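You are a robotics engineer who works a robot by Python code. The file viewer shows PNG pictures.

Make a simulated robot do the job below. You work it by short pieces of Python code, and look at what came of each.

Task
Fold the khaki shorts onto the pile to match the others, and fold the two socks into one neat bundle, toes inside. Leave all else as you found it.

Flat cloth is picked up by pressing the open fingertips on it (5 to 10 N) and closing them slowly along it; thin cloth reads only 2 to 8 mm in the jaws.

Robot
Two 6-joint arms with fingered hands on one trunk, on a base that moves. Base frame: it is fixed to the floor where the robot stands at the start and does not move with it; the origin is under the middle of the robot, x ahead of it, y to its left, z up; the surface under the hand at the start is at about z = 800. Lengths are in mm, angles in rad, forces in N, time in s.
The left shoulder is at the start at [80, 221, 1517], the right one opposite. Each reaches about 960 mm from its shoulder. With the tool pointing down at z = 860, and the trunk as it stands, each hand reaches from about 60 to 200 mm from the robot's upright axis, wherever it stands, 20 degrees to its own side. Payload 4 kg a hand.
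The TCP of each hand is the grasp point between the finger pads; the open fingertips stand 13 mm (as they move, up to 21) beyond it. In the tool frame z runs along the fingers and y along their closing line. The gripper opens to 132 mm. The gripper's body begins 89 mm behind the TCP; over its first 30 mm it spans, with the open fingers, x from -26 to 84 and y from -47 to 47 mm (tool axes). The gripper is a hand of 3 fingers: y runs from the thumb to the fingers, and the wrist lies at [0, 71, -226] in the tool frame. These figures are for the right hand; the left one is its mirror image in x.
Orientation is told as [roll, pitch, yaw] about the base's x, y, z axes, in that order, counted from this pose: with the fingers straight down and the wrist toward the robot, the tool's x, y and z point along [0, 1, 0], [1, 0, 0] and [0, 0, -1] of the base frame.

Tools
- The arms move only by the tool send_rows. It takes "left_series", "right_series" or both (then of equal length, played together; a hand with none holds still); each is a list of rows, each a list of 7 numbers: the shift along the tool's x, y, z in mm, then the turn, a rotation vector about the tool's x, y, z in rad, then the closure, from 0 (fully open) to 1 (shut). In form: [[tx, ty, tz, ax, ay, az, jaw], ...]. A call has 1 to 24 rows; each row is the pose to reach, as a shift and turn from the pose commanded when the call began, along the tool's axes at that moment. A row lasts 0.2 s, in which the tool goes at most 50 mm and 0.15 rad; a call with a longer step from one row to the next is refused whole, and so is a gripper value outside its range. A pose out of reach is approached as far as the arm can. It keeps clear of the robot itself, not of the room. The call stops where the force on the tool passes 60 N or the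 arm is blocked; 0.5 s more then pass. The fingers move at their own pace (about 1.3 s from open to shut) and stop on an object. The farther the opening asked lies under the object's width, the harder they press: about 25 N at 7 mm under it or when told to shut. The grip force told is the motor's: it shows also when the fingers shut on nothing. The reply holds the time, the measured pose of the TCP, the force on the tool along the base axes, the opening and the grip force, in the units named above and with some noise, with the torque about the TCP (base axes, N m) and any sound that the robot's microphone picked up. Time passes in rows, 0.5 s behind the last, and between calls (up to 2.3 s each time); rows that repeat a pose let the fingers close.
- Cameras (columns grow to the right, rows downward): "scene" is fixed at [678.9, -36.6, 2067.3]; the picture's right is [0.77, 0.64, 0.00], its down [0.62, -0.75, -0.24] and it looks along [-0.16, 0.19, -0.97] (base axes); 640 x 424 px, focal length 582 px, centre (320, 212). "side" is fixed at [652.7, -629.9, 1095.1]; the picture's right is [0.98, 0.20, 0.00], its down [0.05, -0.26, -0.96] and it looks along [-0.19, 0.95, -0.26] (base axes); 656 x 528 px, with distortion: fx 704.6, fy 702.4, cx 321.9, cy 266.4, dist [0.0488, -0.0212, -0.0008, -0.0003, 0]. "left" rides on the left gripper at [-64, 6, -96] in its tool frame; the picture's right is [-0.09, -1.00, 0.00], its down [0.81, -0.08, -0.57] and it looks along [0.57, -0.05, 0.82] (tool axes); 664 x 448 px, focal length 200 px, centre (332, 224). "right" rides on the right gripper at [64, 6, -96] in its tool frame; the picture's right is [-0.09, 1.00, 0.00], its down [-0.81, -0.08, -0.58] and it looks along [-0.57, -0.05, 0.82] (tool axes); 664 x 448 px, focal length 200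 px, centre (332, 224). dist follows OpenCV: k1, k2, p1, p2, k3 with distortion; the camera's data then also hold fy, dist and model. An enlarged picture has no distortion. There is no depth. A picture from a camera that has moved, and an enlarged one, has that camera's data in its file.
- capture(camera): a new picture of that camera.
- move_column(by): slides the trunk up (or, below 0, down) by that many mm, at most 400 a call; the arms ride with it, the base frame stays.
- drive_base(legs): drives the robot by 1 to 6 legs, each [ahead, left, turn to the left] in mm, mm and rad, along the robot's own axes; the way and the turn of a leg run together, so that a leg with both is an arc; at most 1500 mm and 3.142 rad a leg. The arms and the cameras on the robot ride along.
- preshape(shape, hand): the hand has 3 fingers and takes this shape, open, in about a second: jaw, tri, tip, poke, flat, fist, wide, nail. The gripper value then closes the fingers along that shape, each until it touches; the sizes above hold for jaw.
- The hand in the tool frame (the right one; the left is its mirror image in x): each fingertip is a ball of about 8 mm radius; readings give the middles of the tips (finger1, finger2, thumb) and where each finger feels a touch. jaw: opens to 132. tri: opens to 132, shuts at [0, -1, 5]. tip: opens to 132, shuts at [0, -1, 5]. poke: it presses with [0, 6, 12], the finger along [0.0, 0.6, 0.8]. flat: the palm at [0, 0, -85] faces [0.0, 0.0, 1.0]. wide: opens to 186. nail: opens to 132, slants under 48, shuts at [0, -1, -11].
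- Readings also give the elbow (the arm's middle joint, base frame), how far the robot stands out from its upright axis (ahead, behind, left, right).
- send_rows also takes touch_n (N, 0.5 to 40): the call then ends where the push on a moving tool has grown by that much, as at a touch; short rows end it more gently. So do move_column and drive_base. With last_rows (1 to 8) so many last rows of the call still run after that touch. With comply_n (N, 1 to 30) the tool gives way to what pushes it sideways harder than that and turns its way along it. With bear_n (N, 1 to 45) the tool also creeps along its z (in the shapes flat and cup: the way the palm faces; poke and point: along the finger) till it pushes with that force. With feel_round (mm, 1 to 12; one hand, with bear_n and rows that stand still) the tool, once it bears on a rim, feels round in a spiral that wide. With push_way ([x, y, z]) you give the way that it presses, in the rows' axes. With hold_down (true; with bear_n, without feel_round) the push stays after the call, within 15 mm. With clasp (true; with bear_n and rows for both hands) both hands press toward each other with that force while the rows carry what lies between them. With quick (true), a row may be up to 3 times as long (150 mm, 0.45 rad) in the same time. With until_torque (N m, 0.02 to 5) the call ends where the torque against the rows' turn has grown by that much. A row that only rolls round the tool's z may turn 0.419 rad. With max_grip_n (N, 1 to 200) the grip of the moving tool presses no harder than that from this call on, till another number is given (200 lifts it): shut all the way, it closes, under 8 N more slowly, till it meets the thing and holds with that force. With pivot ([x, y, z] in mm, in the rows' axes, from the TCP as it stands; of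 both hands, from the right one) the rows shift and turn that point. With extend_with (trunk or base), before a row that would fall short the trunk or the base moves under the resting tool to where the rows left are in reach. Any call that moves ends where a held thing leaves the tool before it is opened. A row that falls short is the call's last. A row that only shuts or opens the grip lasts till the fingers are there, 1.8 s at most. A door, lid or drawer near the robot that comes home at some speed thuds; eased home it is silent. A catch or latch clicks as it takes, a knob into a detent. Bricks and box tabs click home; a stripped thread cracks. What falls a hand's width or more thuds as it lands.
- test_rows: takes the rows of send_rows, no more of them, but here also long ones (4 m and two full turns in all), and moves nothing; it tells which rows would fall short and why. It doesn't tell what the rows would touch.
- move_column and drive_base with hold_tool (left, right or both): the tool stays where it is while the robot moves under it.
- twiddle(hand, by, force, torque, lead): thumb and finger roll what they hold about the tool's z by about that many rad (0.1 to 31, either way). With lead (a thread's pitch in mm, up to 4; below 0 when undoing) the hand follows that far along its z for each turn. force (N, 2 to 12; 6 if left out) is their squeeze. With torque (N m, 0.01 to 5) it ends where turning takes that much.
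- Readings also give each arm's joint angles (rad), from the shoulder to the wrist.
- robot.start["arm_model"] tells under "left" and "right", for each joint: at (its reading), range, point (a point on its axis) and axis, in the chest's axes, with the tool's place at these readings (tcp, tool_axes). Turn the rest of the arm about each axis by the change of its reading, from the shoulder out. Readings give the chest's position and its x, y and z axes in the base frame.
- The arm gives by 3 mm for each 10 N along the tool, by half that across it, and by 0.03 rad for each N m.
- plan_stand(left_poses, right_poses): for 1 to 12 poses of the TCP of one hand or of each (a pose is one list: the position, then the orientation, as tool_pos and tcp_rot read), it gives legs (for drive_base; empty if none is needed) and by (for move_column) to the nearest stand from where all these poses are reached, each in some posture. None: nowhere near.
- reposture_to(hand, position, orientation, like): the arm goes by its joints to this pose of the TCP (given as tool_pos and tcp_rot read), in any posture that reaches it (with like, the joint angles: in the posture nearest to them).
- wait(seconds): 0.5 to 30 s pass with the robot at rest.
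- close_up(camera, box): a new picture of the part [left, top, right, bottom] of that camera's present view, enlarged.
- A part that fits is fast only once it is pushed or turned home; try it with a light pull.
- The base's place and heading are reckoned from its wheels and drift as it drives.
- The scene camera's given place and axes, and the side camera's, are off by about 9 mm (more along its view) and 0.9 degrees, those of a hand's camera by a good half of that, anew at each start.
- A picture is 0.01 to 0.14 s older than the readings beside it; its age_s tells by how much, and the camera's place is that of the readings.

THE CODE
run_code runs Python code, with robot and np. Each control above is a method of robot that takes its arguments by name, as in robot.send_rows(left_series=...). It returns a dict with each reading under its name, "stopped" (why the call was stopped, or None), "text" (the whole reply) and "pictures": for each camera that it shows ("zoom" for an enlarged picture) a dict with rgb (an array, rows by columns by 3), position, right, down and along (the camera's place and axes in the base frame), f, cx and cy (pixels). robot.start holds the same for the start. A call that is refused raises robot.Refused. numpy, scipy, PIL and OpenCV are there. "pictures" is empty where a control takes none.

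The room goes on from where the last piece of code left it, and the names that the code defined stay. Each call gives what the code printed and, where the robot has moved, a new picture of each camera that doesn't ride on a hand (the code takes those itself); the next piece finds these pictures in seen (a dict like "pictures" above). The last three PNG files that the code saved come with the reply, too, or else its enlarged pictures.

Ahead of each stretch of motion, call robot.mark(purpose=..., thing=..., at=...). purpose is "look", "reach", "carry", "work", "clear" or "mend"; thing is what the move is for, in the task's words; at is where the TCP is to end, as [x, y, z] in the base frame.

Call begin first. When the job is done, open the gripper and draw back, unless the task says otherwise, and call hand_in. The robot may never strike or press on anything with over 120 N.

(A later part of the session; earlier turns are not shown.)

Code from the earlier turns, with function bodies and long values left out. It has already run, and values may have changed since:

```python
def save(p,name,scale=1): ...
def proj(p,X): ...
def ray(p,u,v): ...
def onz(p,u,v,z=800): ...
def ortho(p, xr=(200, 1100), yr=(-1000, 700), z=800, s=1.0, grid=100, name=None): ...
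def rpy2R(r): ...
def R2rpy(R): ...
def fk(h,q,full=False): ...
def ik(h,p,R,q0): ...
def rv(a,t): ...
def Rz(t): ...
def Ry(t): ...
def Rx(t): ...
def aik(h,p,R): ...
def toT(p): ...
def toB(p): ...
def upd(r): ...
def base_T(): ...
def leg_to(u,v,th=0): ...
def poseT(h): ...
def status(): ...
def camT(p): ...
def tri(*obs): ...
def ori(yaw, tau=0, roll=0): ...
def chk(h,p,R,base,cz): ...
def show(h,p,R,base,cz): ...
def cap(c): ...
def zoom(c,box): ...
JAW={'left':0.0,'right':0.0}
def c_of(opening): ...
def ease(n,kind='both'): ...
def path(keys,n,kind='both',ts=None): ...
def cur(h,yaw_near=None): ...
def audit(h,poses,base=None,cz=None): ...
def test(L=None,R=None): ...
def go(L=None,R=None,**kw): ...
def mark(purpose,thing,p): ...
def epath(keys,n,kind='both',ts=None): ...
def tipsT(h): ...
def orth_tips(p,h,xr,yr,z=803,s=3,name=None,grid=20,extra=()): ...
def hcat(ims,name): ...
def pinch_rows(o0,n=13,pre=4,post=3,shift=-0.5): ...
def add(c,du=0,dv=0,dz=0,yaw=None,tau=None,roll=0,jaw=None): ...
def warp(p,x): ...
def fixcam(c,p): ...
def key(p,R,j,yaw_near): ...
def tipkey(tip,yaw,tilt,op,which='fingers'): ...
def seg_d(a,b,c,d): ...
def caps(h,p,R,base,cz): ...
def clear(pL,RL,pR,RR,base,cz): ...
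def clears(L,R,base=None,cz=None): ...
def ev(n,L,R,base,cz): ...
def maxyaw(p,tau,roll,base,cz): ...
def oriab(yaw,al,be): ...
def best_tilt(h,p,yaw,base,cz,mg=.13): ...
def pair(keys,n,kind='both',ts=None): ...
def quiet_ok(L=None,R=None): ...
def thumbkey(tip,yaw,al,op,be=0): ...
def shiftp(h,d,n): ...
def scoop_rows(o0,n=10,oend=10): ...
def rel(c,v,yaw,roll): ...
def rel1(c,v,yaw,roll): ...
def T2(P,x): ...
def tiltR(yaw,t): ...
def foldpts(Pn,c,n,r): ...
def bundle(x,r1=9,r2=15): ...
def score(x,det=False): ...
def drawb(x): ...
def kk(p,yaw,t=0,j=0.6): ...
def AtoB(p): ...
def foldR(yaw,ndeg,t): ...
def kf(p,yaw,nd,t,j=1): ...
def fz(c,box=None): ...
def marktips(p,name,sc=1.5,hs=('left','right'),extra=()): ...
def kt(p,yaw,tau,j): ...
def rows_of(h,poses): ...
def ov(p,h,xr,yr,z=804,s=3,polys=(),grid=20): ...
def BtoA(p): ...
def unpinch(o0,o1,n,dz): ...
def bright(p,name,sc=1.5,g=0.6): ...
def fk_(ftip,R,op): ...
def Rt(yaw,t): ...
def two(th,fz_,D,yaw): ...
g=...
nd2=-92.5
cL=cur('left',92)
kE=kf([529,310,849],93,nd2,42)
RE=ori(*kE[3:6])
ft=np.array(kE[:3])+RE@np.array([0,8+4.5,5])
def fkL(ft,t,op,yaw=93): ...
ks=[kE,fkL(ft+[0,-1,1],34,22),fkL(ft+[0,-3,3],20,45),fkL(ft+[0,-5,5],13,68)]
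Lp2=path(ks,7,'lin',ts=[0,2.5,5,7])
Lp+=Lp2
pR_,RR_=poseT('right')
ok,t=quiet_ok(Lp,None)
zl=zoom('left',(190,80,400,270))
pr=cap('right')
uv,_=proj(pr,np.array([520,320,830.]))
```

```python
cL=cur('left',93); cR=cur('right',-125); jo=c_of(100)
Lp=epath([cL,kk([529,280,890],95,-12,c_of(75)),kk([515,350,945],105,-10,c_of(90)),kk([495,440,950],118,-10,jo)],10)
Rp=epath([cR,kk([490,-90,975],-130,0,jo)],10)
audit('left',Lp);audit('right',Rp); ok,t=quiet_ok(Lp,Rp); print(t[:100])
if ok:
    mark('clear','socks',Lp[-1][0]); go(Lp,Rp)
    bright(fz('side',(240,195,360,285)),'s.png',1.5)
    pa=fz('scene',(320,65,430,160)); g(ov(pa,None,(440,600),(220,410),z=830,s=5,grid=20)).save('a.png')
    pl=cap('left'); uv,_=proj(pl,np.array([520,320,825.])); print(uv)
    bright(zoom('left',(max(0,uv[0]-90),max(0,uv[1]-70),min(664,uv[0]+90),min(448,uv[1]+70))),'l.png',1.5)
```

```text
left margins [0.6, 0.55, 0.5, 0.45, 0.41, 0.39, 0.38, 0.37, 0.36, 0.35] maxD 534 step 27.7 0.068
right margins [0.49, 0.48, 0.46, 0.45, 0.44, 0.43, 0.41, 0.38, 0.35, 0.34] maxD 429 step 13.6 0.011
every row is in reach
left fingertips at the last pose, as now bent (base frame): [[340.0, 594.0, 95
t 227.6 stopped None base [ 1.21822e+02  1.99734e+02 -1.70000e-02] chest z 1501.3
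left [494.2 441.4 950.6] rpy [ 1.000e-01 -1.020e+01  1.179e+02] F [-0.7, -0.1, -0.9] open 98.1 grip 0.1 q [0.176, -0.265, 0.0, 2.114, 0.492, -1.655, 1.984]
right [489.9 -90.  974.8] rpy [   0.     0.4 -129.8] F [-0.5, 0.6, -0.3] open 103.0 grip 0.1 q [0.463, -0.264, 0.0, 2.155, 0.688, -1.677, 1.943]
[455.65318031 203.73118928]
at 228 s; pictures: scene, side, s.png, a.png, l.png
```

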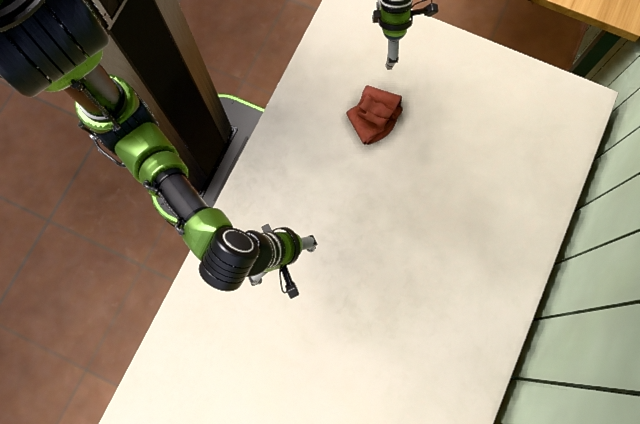

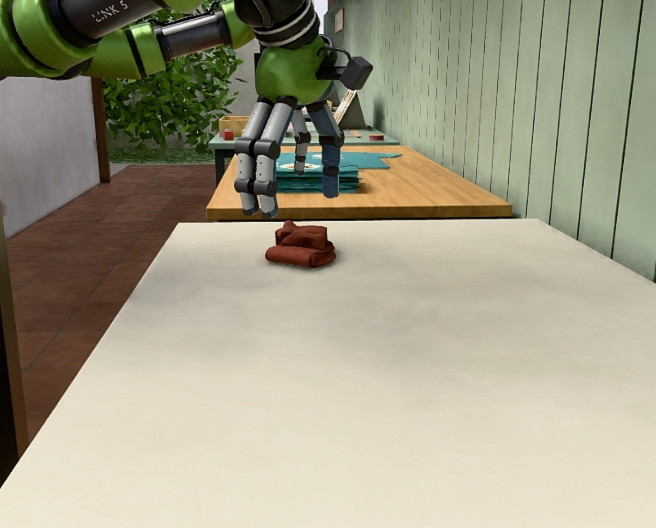

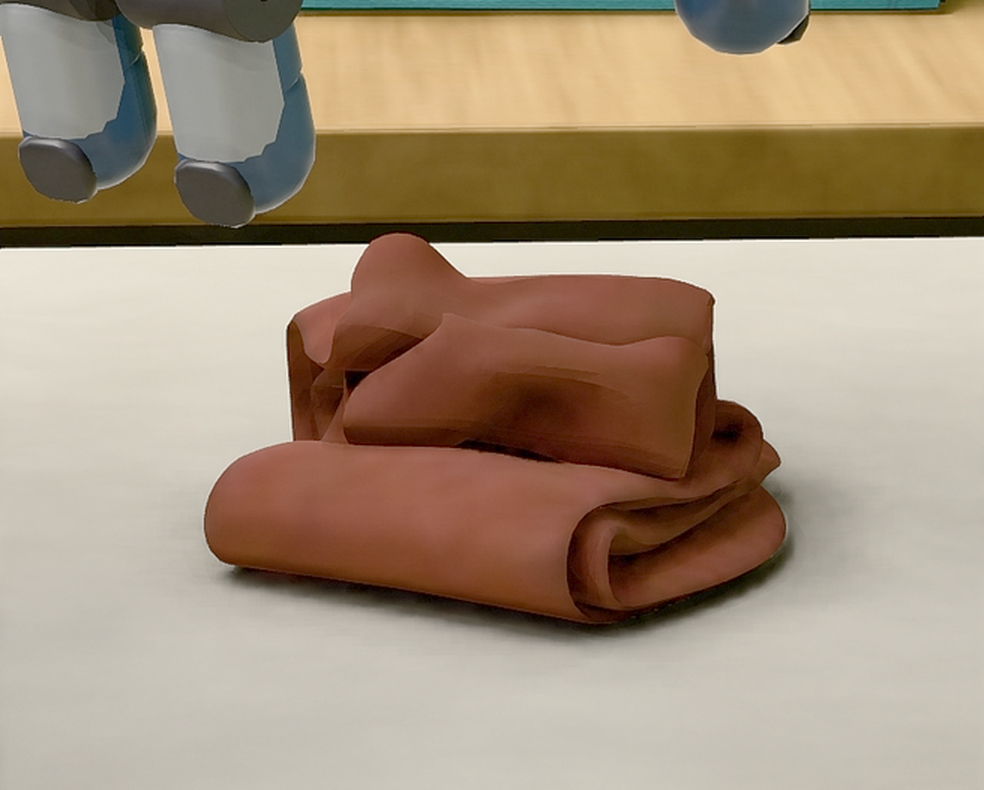

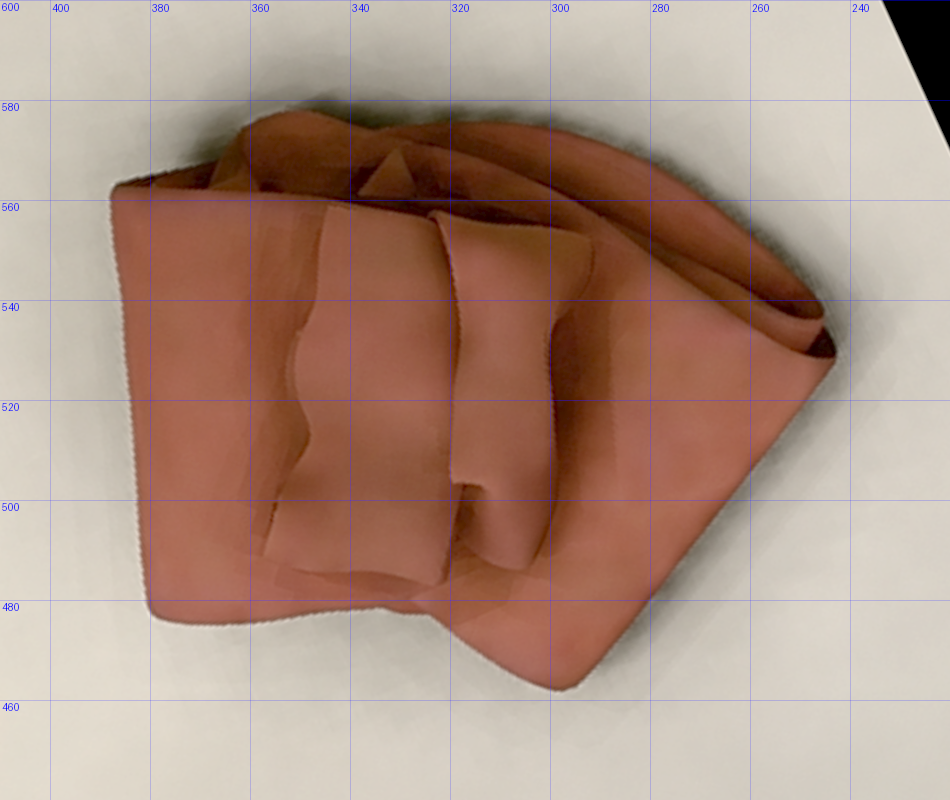

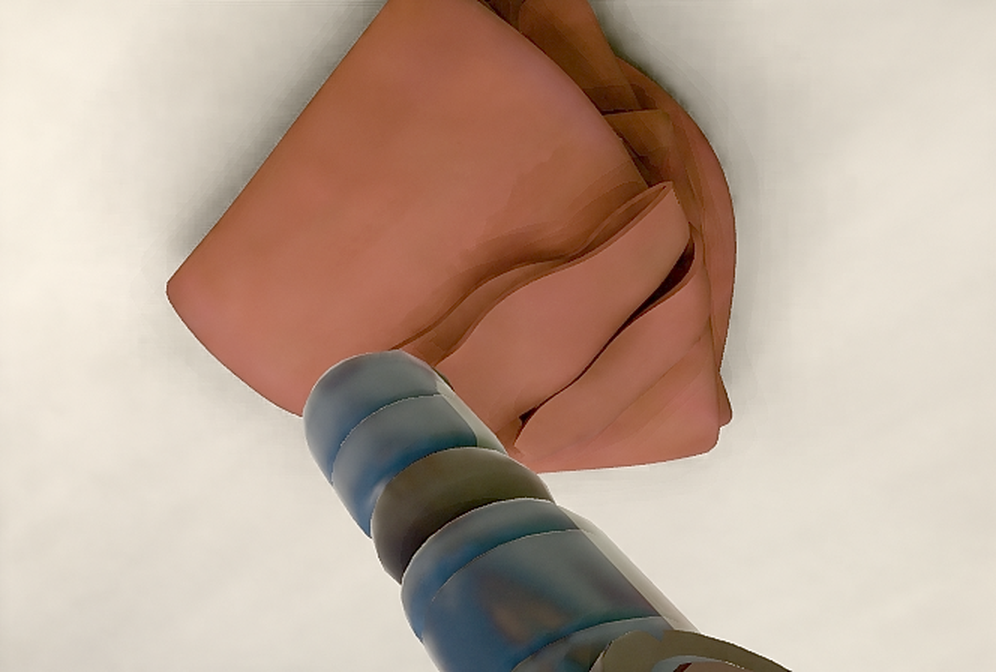

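```python
pa=fz('scene',(320,65,430,160)); pb=fz('side',(240,195,360,285)); zl=zoom('left',(max(0,uv[0]-90),max(0,uv[1]-70),min(664,uv[0]+90),min(448,uv[1]+70)))
def so(u,v): q,_=proj(pa,np.array([u,v,830.])); return (pa,q[0],q[1])
print('A outer free',tri(so(558.5,344.5),(zl,668/1.5,183/1.5)))
print('A inner free',tri(so(489,357),(pb,385/1.5,236/1.5)))
print('B outer free',tri(so(557.5,323.5),(pb,700/1.5,342/1.5)))
print('B inner free',tri(so(503.5,319.5),(pb,445/1.5,314/1.5)))
print('B crest outer',tri(so(552,292),(pb,688/1.5,476/1.5)))
print('A crest inner',tri(so(483,323),(pb,330/1.5,362/1.5)))
print('crease2 outer',tri(so(562.5,387),(pb,714/1.5,300/1.5)))
print('crease1 top',tri(so(529,250),(pb,590/1.5,512/1.5)))
print('B shoulder',tri(so(577.5,350),(pb,780/1.5,462/1.5)))
```

```text
A outer free (array([561. , 337.5, 845.6]), [1.4, 1.4])
A inner free (array([494.9, 342.4, 860.5]), [2.0, 2.0])
B outer free (array([558.2, 317.9, 842.7]), [0.2, 0.2])
B inner free (array([506.8, 310.1, 851.1]), [0.8, 0.8])
B crest outer (array([552.6, 295.4, 821.3]), [1.2, 1.2])
A crest inner (array([484.7, 318.5, 840.1]), [0.4, 0.4])
crease2 outer (array([564.6, 383.2, 837.2]), [1.6, 1.6])
crease1 top (array([530.3, 251.3, 825.8]), [1.7, 1.7])
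B shoulder (array([577. , 360.2, 807.8]), [0.8, 0.8])
at 228 s; pictures: 428_zoom.png, 429_zoom.png, 430_zoom.png
```

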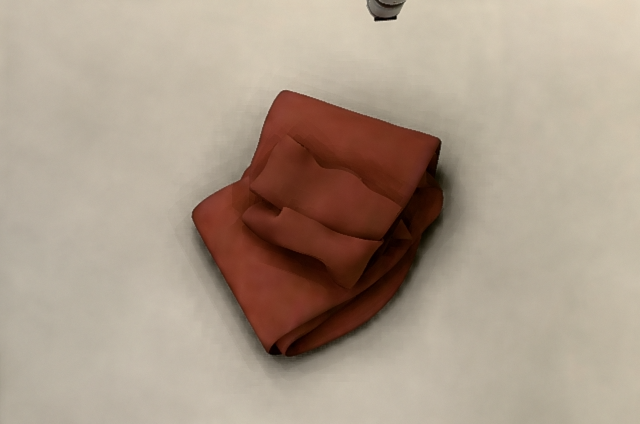

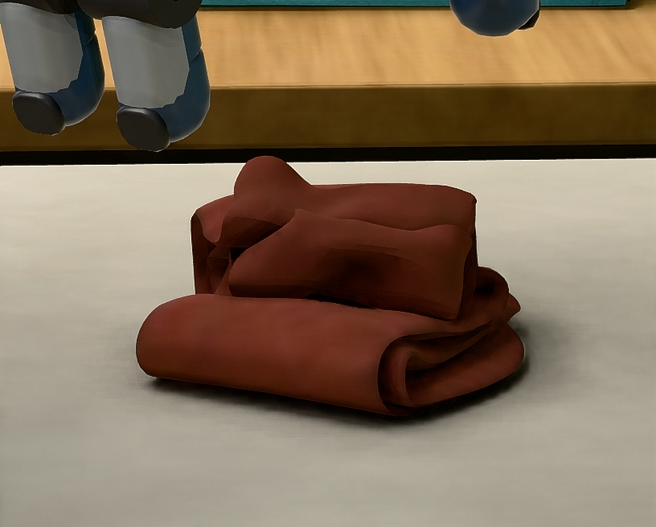

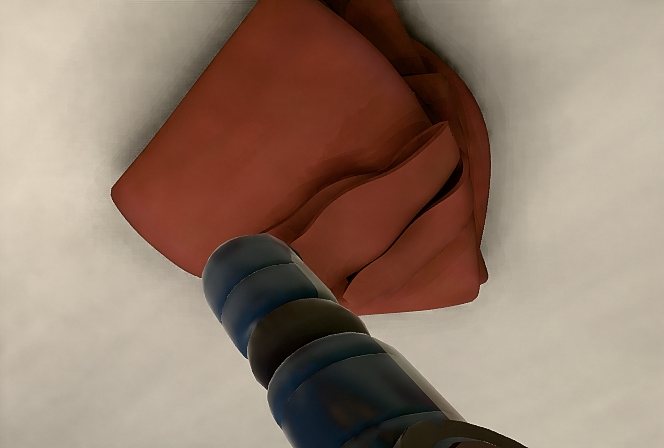

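```python
status()
cL=cur('left',118); yS=94
ks=[cL,two([524,290,900],915,108,102),two([531,262,852],876,106,yS),two([531,262,826],854,104,yS)]
Lp=epath(ks,11)
for p,R,j in Lp[5:]:
    o=132*(1-j); print(np.round(p),round(j,2),'thumb',np.round(p+R@[0,-max(o,6)/2-9.5,4]),'fing',np.round(p+R@[0,max(o,6)/2+8,5]))
audit('left',Lp); ok,t=quiet_ok(Lp,None); print(t[:100])
if ok:
    mark('mend','socks',ks[-1][:3]); go(Lp,None)
    go(shiftp('left',(0,0,-16),4),None,touch_n=2.5); print(np.round(tipsT('left'),1))
    bright(zoom('left',(170,60,470,300)),'l.png',1.5); bright(fz('side',(240,195,360,285)),'s.png',1.5)
```

```text
t 227.6 stopped None base [ 1.21822e+02  1.99734e+02 -1.70000e-02] chest z 1501.3
left [494.2 441.4 950.6] rpy [ 1.000e-01 -1.020e+01  1.179e+02] F [-0.7, -0.1, -0.9] open 98.1 grip 0.1 q [0.176, -0.265, 0.0, 2.114, 0.492, -1.655, 1.984]
right [489.9 -90.  974.8] rpy [   0.     0.4 -129.8] F [-0.5, 0.6, -0.3] open 103.0 grip 0.1 q [0.463, -0.264, 0.0, 2.155, 0.688, -1.677, 1.943]
[512. 344. 913.] 0.31 thumb [524. 291. 901.] fing [501. 397. 916.]
[518. 331. 900.] 0.31 thumb [526. 277. 887.] fing [510. 384. 904.]
[524. 320. 885.] 0.31 thumb [529. 267. 871.] fing [519. 373. 891.]
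[527. 314. 866.] 0.31 thumb [531. 262. 849.] fing [524. 367. 873.]
[527. 313. 851.] 0.31 thumb [531. 262. 833.] fing [524. 366. 860.]
[527. 313. 845.] 0.32 thumb [531. 262. 826.] fing [524. 366. 854.]
left margins [0.35, 0.37, 0.39, 0.42, 0.44, 0.47, 0.49, 0.5, 0.55, 0.58, 0.6] maxD 540 step 21.7 0.065
every row is in reach
left fingertips at the last pose, as now bent (base frame): [[419.0, 498.0, 85
t 230.5 stopped None base [ 1.21822e+02  1.99734e+02 -1.70000e-02] chest z 1501.3
left [527.4 312.2 845.2] rpy [  0.  -15.7  94.4] F [0.1, 0.7, 0.5] open 90.1 grip 0.1 q [-0.295, -0.113, 0.0, 1.672, 0.398, -1.405, 1.918]
right [489.8 -89.7 974.4] rpy [   0.     0.4 -129.8] F [-0.6, 0.6, -0.2] open 103.0 grip 0.0 q [0.461, -0.265, 0.0, 2.157, 0.688, -1.677, 1.943]
t 232.0 stopped stopped in row 4 (left hand): the force on the tool changed by as much as was asked; the commanded pose now lies on the row's line, as far along as the tool got base [ 1.21822e+02  1.99734e+02 -1.70000e-02] chest z 1501.2
left [527.4 311.8 832.8] rpy [  0.2 -15.4  94.2] F [-1.0, 0.2, 1.9] open 89.9 grip 0.1 q [-0.293, -0.108, 0.0, 1.634, 0.405, -1.374, 1.901]
right [490.7 -90.  974.1] rpy [-1.000e-01  4.000e-01 -1.298e+02] F [-0.1, -0.5, 0.0] open 103.0 grip 0.1 q [0.461, -0.265, 0.0, 2.155, 0.688, -1.677, 1.943]
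[[534.8 365.9 842.8]
 [512.2 363.2 842.1]
 [530.7 260.1 814.9]]
at 232 s; pictures: scene, side, l.png, s.png
```

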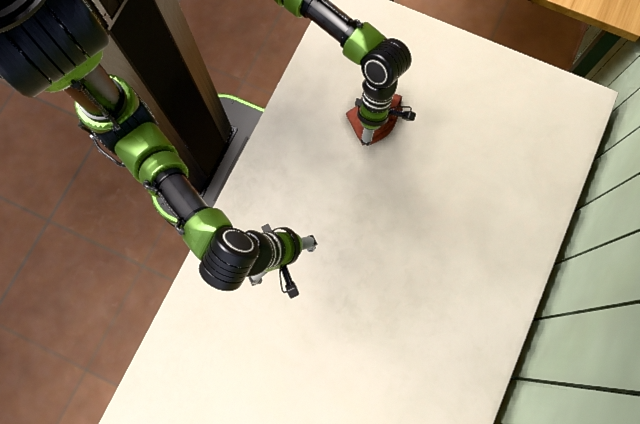

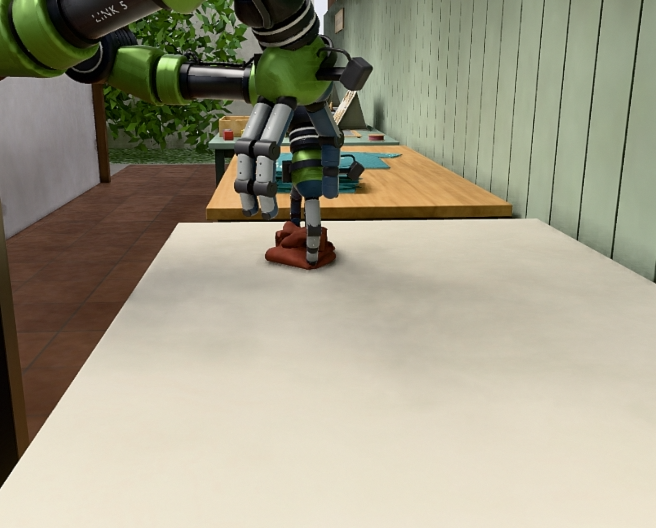

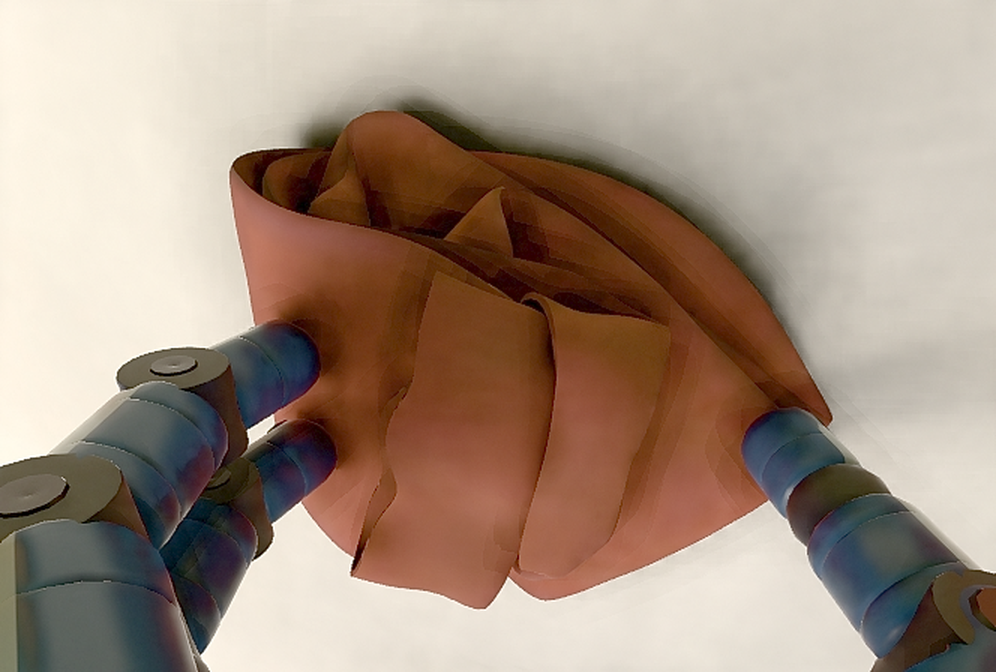

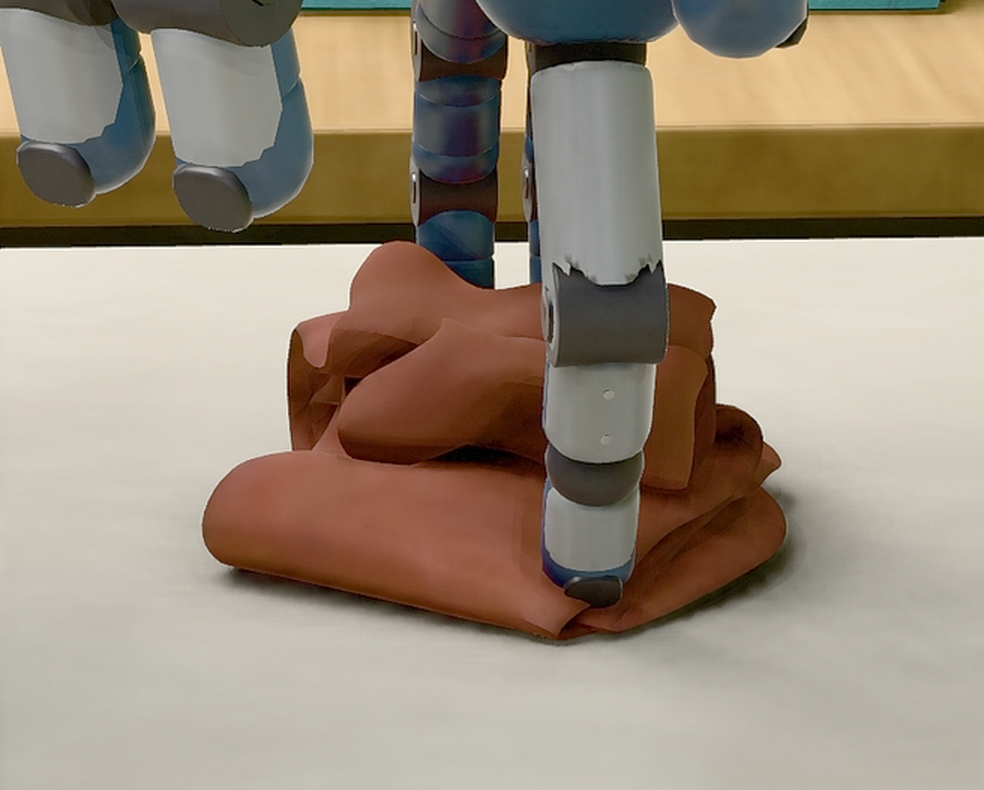

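```python
th=tipsT('left')[2].copy(); th[2]-=0.7
prof=[(97,842),(88,840.5),(79,840),(70,840),(61,841),(52,841),(43,839.5),(35,837)]
ks=[two(th,zf,D,yS) for D,zf in prof]
d=np.array([np.cos(np.radians(yS)),np.sin(np.radians(yS)),0])
ks+=[two(th-8*d+[0,0,6],836,35,yS),two(th-17*d+[0,0,11],836,36,yS)]
Lp=[(np.array(k[:3]),ori(*k[3:6]),k[6]) for k in ks]
audit('left',Lp); pR_,RR_=poseT('right'); clears(Lp,[(pR_,RR_,0.3)]*len(Lp)); ok,t=quiet_ok(Lp,None); print(t[:100])
if ok:
    mark('mend','socks',ks[-1][:3]); go(Lp,None); print(np.round(tipsT('left'),1))
    bright(zoom('left',(130,60,450,300)),'l.png',1.5); bright(fz('side',(240,195,360,285)),'s.png',1.5)
    pa=fz('scene',(320,65,430,160)); g(ov(pa,None,(440,600),(220,410),z=830,s=5,grid=20)).save('a.png')
```

```text
left margins [0.64, 0.64, 0.64, 0.64, 0.63, 0.62, 0.61, 0.6, 0.64, 0.67] maxD 594 step 8.3 0.151
clear [262, 256, 249, 240, 228, 210, 191, 176, 203, 211]
every row is in reach
left fingertips at the last pose, as now bent (base frame): [[437.0, 445.0, 84
Traceback (most recent call last):
  File "code126", line 9, in <module>
    mark('mend','socks',ks[-1][:3]); go(Lp,None); print(np.round(tipsT('left'),1))
                                     ~~^^^^^^^^^
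  File "code12", line 52, in go
    r=upd(robot.send_rows(**kw))
          ~~~~~~~~~~~~~~~^^^^^^
Refused: row 9 steps farther than a row can; nothing moved
at 232 s; pictures: scene, side
```

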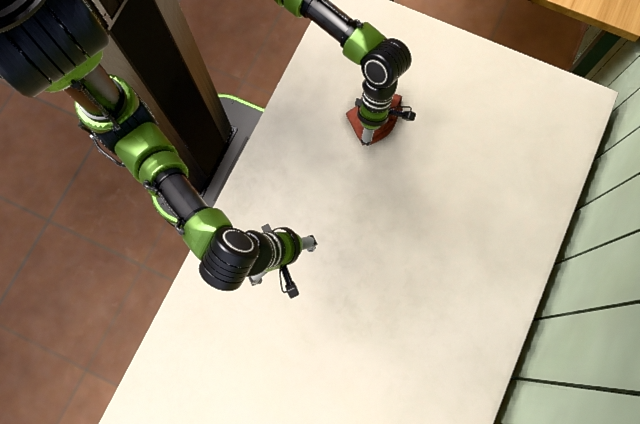

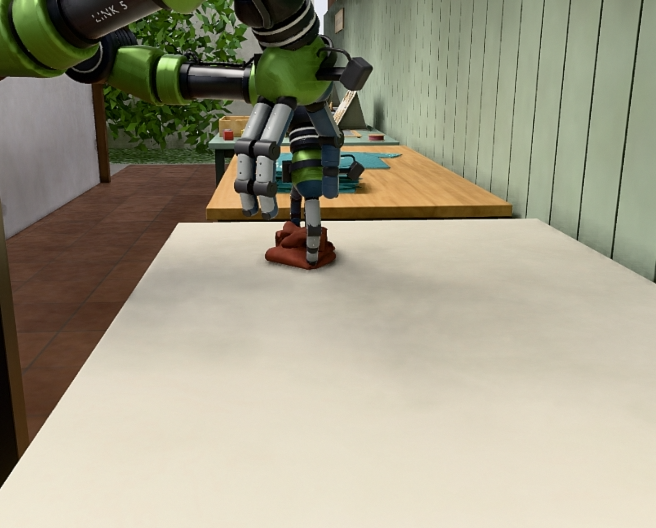

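```python
Lp=Lp[:8]
mark('mend','socks',Lp[-1][0]); go(Lp,None); print(np.round(tipsT('left'),1))
bright(zoom('left',(130,60,450,300)),'l.png',1.5); bright(fz('side',(240,195,360,285)),'s.png',1.5)
pa=fz('scene',(320,65,430,160)); g(ov(pa,None,(440,600),(220,410),z=830,s=5,grid=20)).save('a.png')
```

```text
t 234.3 stopped None base [ 1.21822e+02  1.99734e+02 -1.70000e-02] chest z 1501.2
left [529.1 276.6 829.3] rpy [ -0.3 -34.7  93.8] F [-0.6, 0.8, 0.3] open 18.7 grip 8.2 q [-0.571, 0.045, 0.0, 1.426, 0.073, -1.412, 2.21]
right [490.5 -90.3 974.2] rpy [-1.000e-01  4.000e-01 -1.298e+02] F [-0.4, -0.4, -0.2] open 103.0 grip 0.1 q [0.463, -0.267, 0.0, 2.157, 0.688, -1.677, 1.943]
[[540.5 288.8 833.8]
 [516.9 287.5 834. ]
 [529.3 270.4 826. ]]
at 235 s; pictures: scene, side, l.png, s.png, a.png
```

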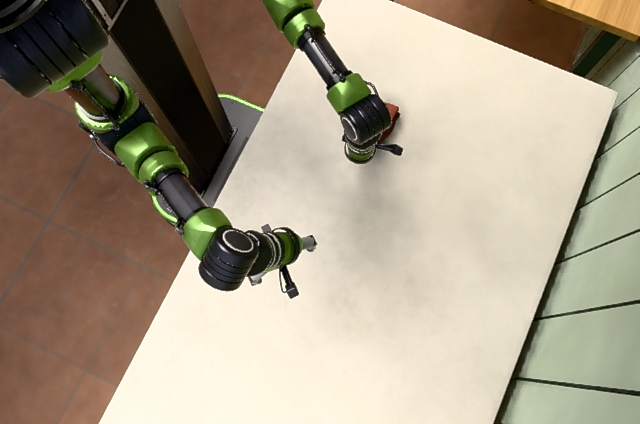

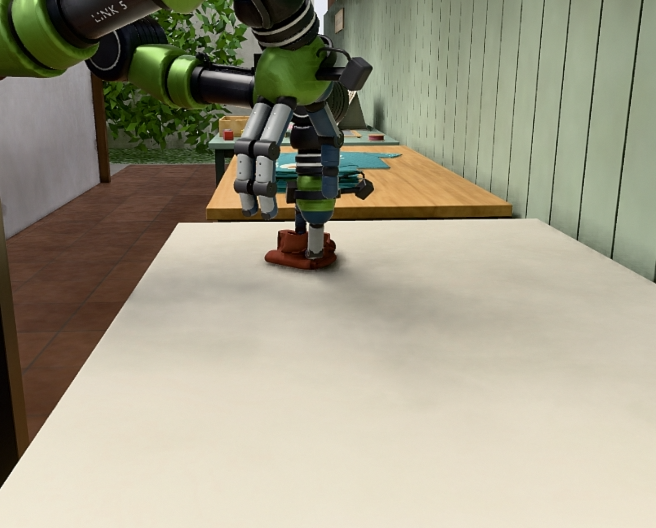

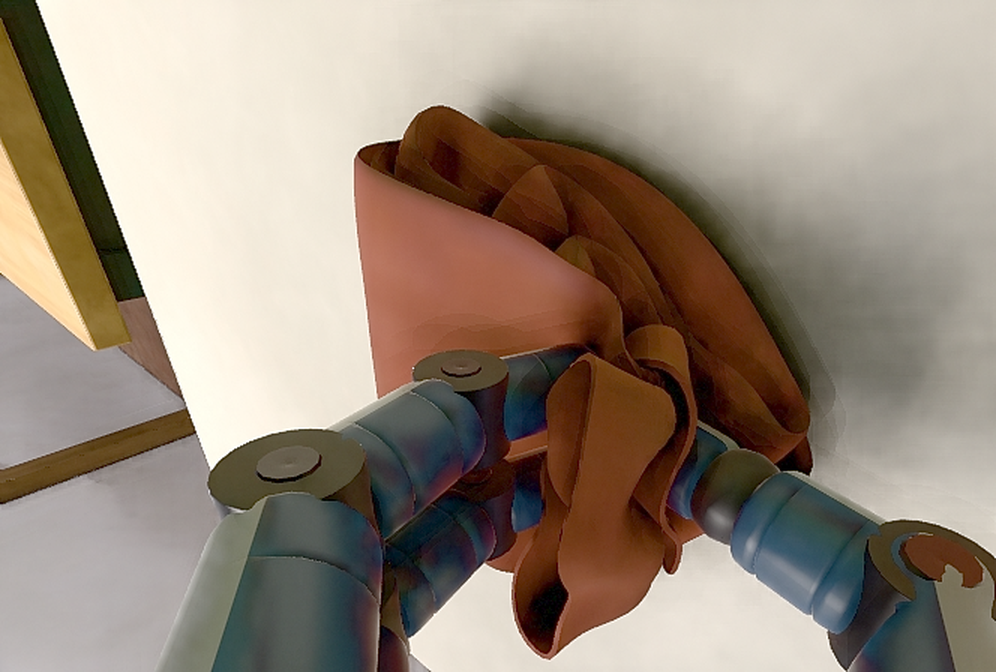

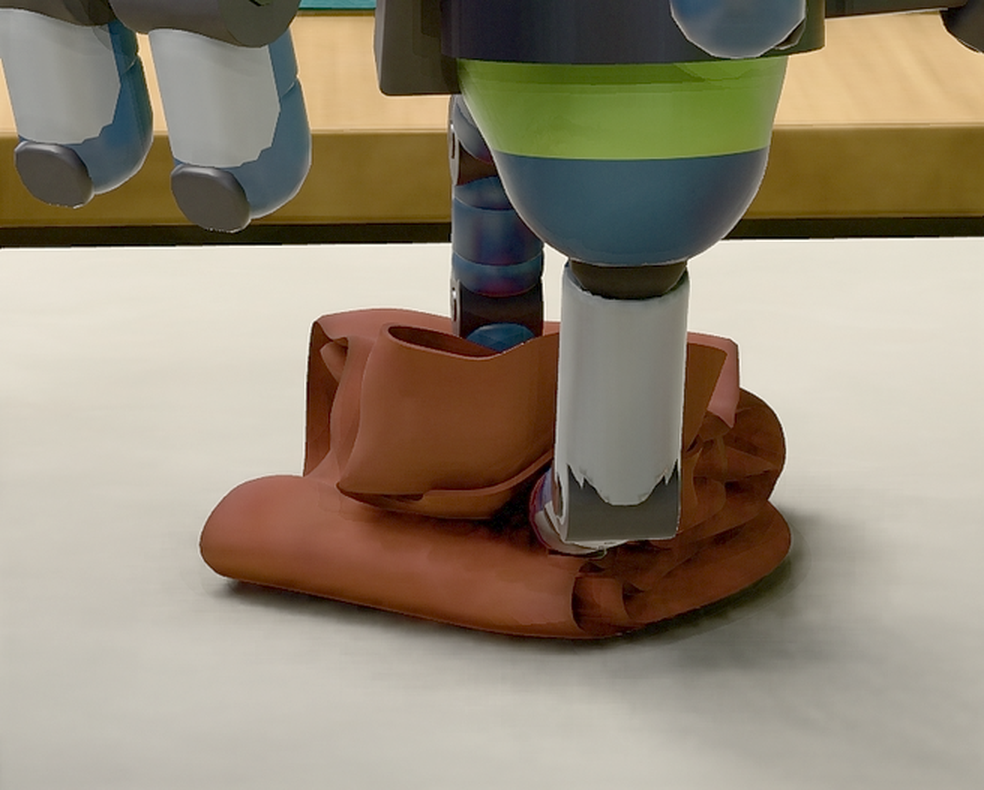

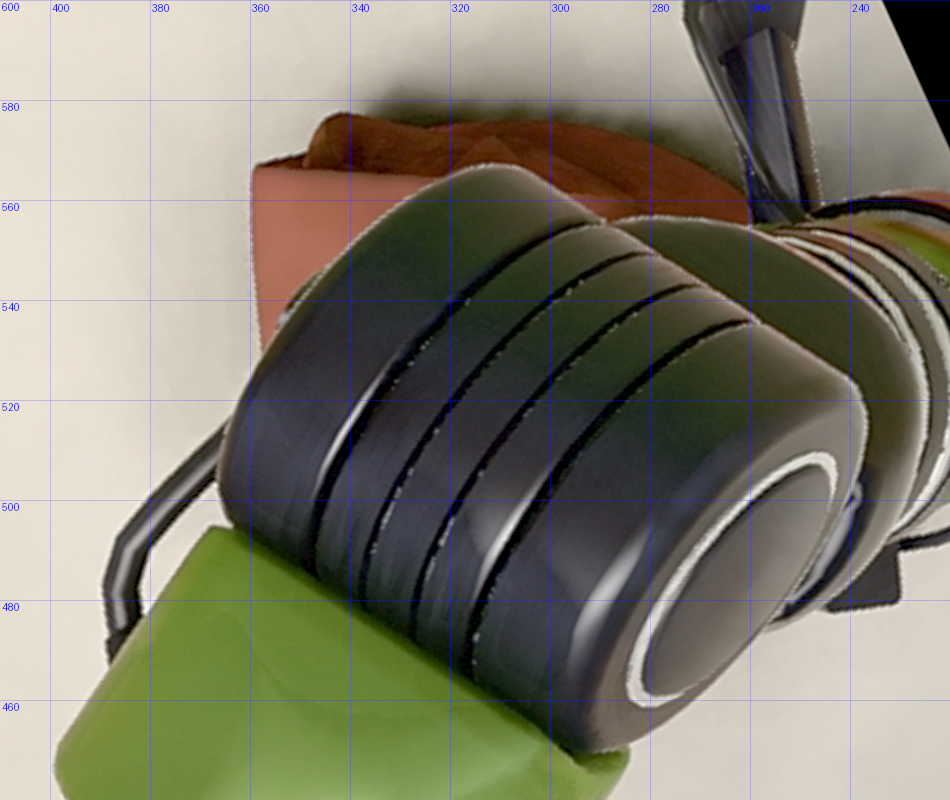

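```python
cL=cur('left',94); j0=JAW['left']
k1=list(cL); k1[1]+=8; k1[2]+=4
k2=list(cL); k2[1]+=15; k2[2]+=7
RE=ori(*k2[3:6]); ft=np.array(k2[:3])+RE@np.array([0,8+9,5]); print(ft)
ks=[k2,fkL(ft+[0,-1,0],27,32,94),fkL(ft+[0,-3,0],17,52,94),fkL(ft+[0,-5,0],10,70,94)]
Lp=path([cL,k1,k2],2,'lin')+path(ks,6,'lin',ts=[0,2,4,6])
for p,R,j in Lp:
    o=132*(1-j); print(np.round(p),round(j,2),'thumb',np.round(p+R@[0,-max(o,9)/2-9.5,4]),'fing',np.round(p+R@[0,max(o,9)/2+8,5]))
audit('left',Lp); ok,t=quiet_ok(Lp,None); print(t[:100])
if ok:
    mark('mend','socks',Lp[-1][0]); go(Lp,None); print(np.round(tipsT('left'),1))
    bright(zoom('left',(130,60,450,300)),'l.png',1.5); bright(fz('side',(240,195,360,285)),'s.png',1.5)
    g(ov(cap('left'),'left',(440,600),(220,400),z=835,s=5)).save('a.png')
```

```text
[528.04781146 308.36920489 841.85649621]
[529. 284. 833.] 0.82 thumb [530. 268. 817.] fing [528. 303. 840.]
[529. 292. 836.] 0.82 thumb [530. 276. 821.] fing [528. 311. 844.]
[529. 288. 836.] 0.8 thumb [531. 271. 820.] fing [528. 309. 842.]
[530. 284. 835.] 0.76 thumb [531. 263. 820.] fing [528. 307. 842.]
[530. 278. 836.] 0.69 thumb [532. 252. 821.] fing [528. 306. 842.]
[530. 271. 837.] 0.61 thumb [533. 239. 822.] fing [528. 305. 842.]
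[531. 266. 838.] 0.54 thumb [533. 228. 825.] fing [528. 304. 842.]
[531. 260. 839.] 0.47 thumb [534. 217. 828.] fing [528. 303. 842.]
left margins [0.59, 0.57, 0.59, 0.61, 0.64, 0.66, 0.68, 0.69] maxD 588 step 8.3 0.088
every row is in reach
left fingertips at the last pose, as now bent (base frame): [[451.0, 409.0, 83
t 237.1 stopped None base [ 1.21822e+02  1.99734e+02 -1.70000e-02] chest z 1501.3
left [532.1 259.6 838.2] rpy [ -0.1 -10.2  94.3] F [-0.7, 0.1, 0.8] open 69.3 grip 0.1 q [-0.375, -0.077, 0.0, 1.614, 0.478, -1.312, 1.962]
right [490.5 -90.1 974.3] rpy [-1.000e-01  4.000e-01 -1.298e+02] F [0.2, 0.1, 0.0] open 103.0 grip 0.0 q [0.461, -0.265, 0.0, 2.157, 0.688, -1.677, 1.943]
[[541.1 303.8 839.1]
 [517.  300.4 840.6]
 [535.7 216.9 826.8]]
at 237 s; pictures: scene, side, l.png, s.png, a.png
```

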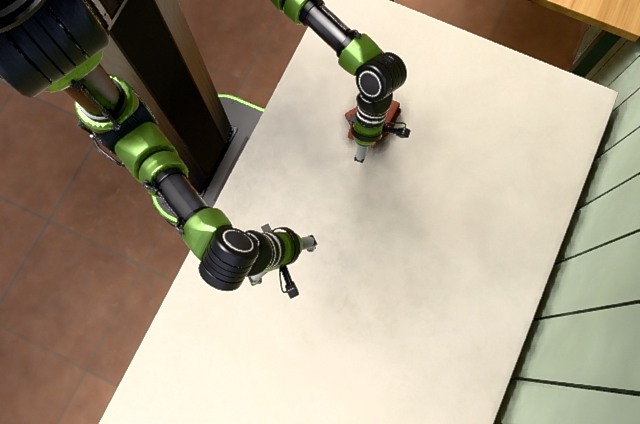

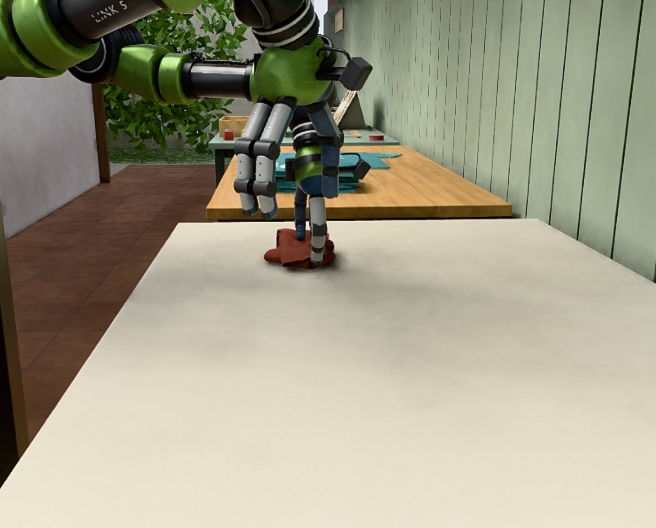

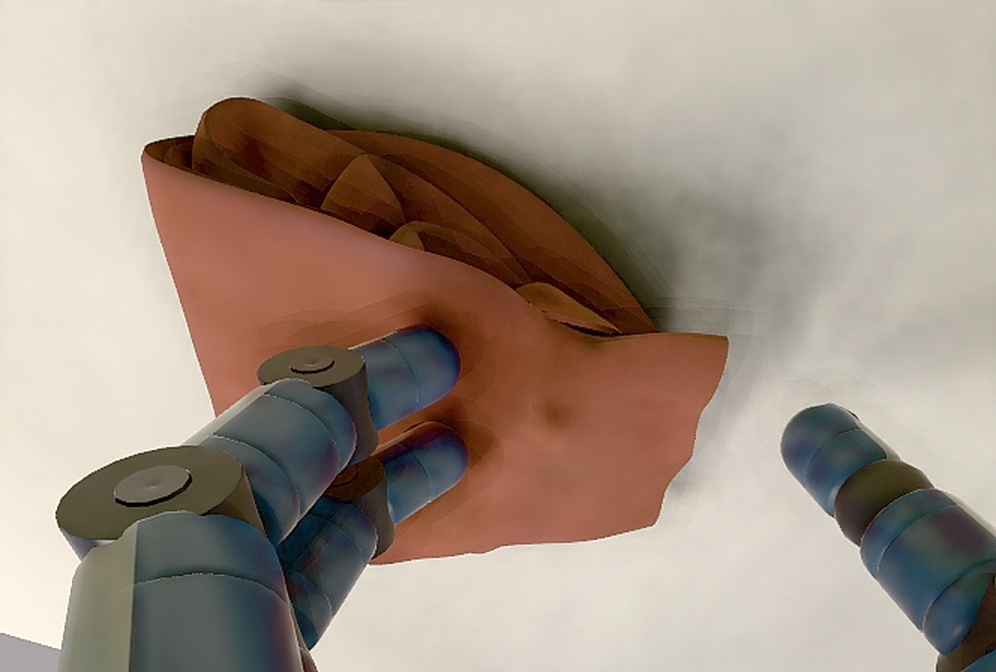

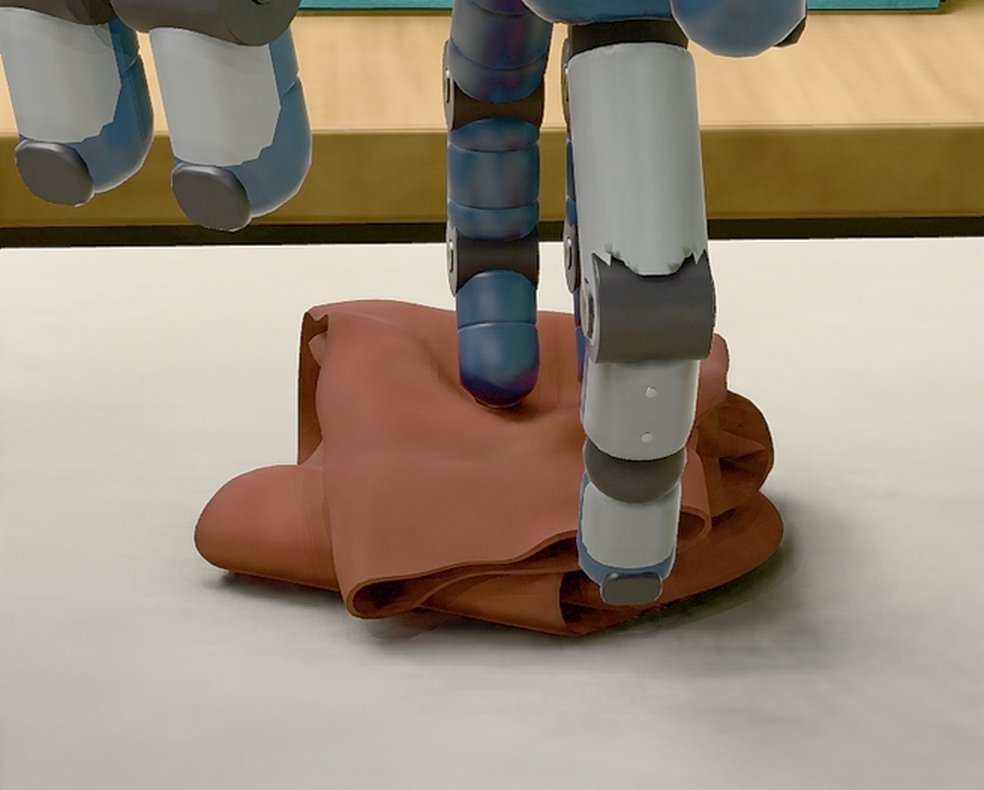

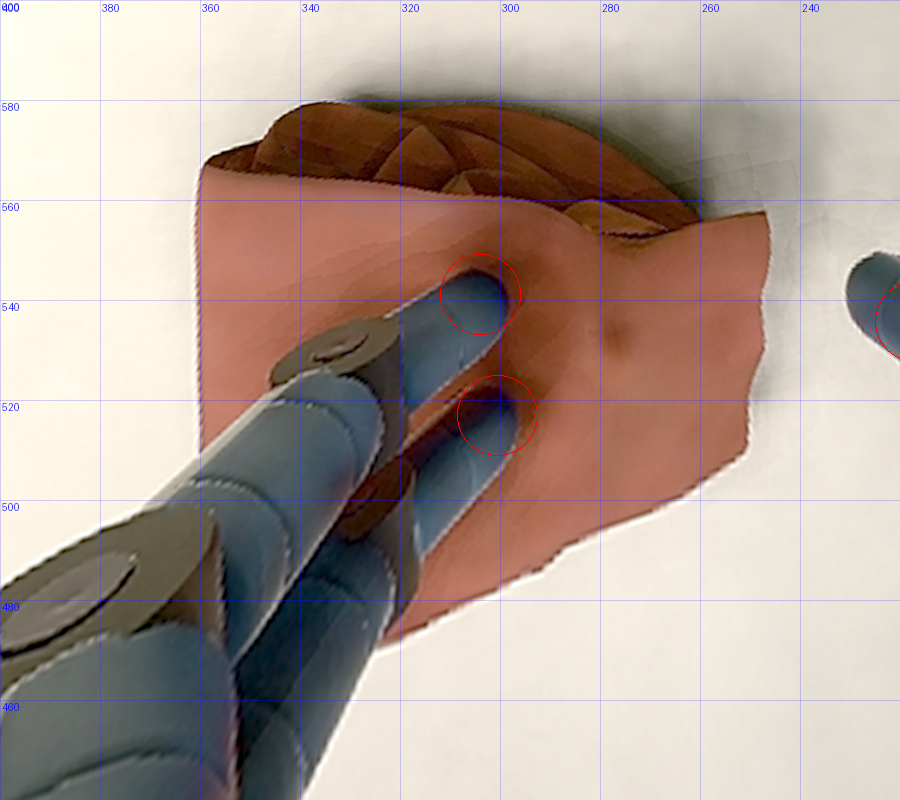

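```python
cL=cur('left',94)
Lp=epath([cL,kk([532,261,880],95,-10,c_of(75)),kk([515,340,945],105,-10,c_of(90)),kk([495,450,960],118,-10,c_of(100))],10)
ok,t=quiet_ok(Lp,None); print(t[:100])
if ok:
    mark('clear','socks',Lp[-1][0]); go(Lp,None)
    pb=fz('side',(240,195,360,285)); bright(pb,'s.png',1.5)
    pa=fz('scene',(320,70,430,165)); g(ov(pa,None,(440,600),(200,390),z=825,s=5,grid=20)).save('a.png')
    pl=cap('left'); uv,_=proj(pl,np.array([520,305,825.])); print(uv)
    bright(zoom('left',(max(0,uv[0]-80),max(0,uv[1]-70),min(664,uv[0]+80),min(448,uv[1]+70))),'l.png',1.5)
```

```text
every row is in reach
left fingertips at the last pose, as now bent (base frame): [[337.0, 605.0, 96
t 239.5 stopped None base [ 1.21822e+02  1.99734e+02 -1.70000e-02] chest z 1501.3
left [496.4 450.1 959.6] rpy [  0.3  -9.7 117.7] F [-0.4, 0.5, -0.1] open 100.5 grip 0.1 q [0.216, -0.25, 0.0, 2.126, 0.513, -1.702, 1.965]
right [490.4 -89.8 974.4] rpy [   0.     0.4 -129.8] F [0.2, -0.3, 0.1] open 103.0 grip 0.1 q [0.461, -0.265, 0.0, 2.155, 0.688, -1.677, 1.943]
[464.82194661 209.68434363]
at 240 s; pictures: scene, side, s.png, a.png, l.png
```

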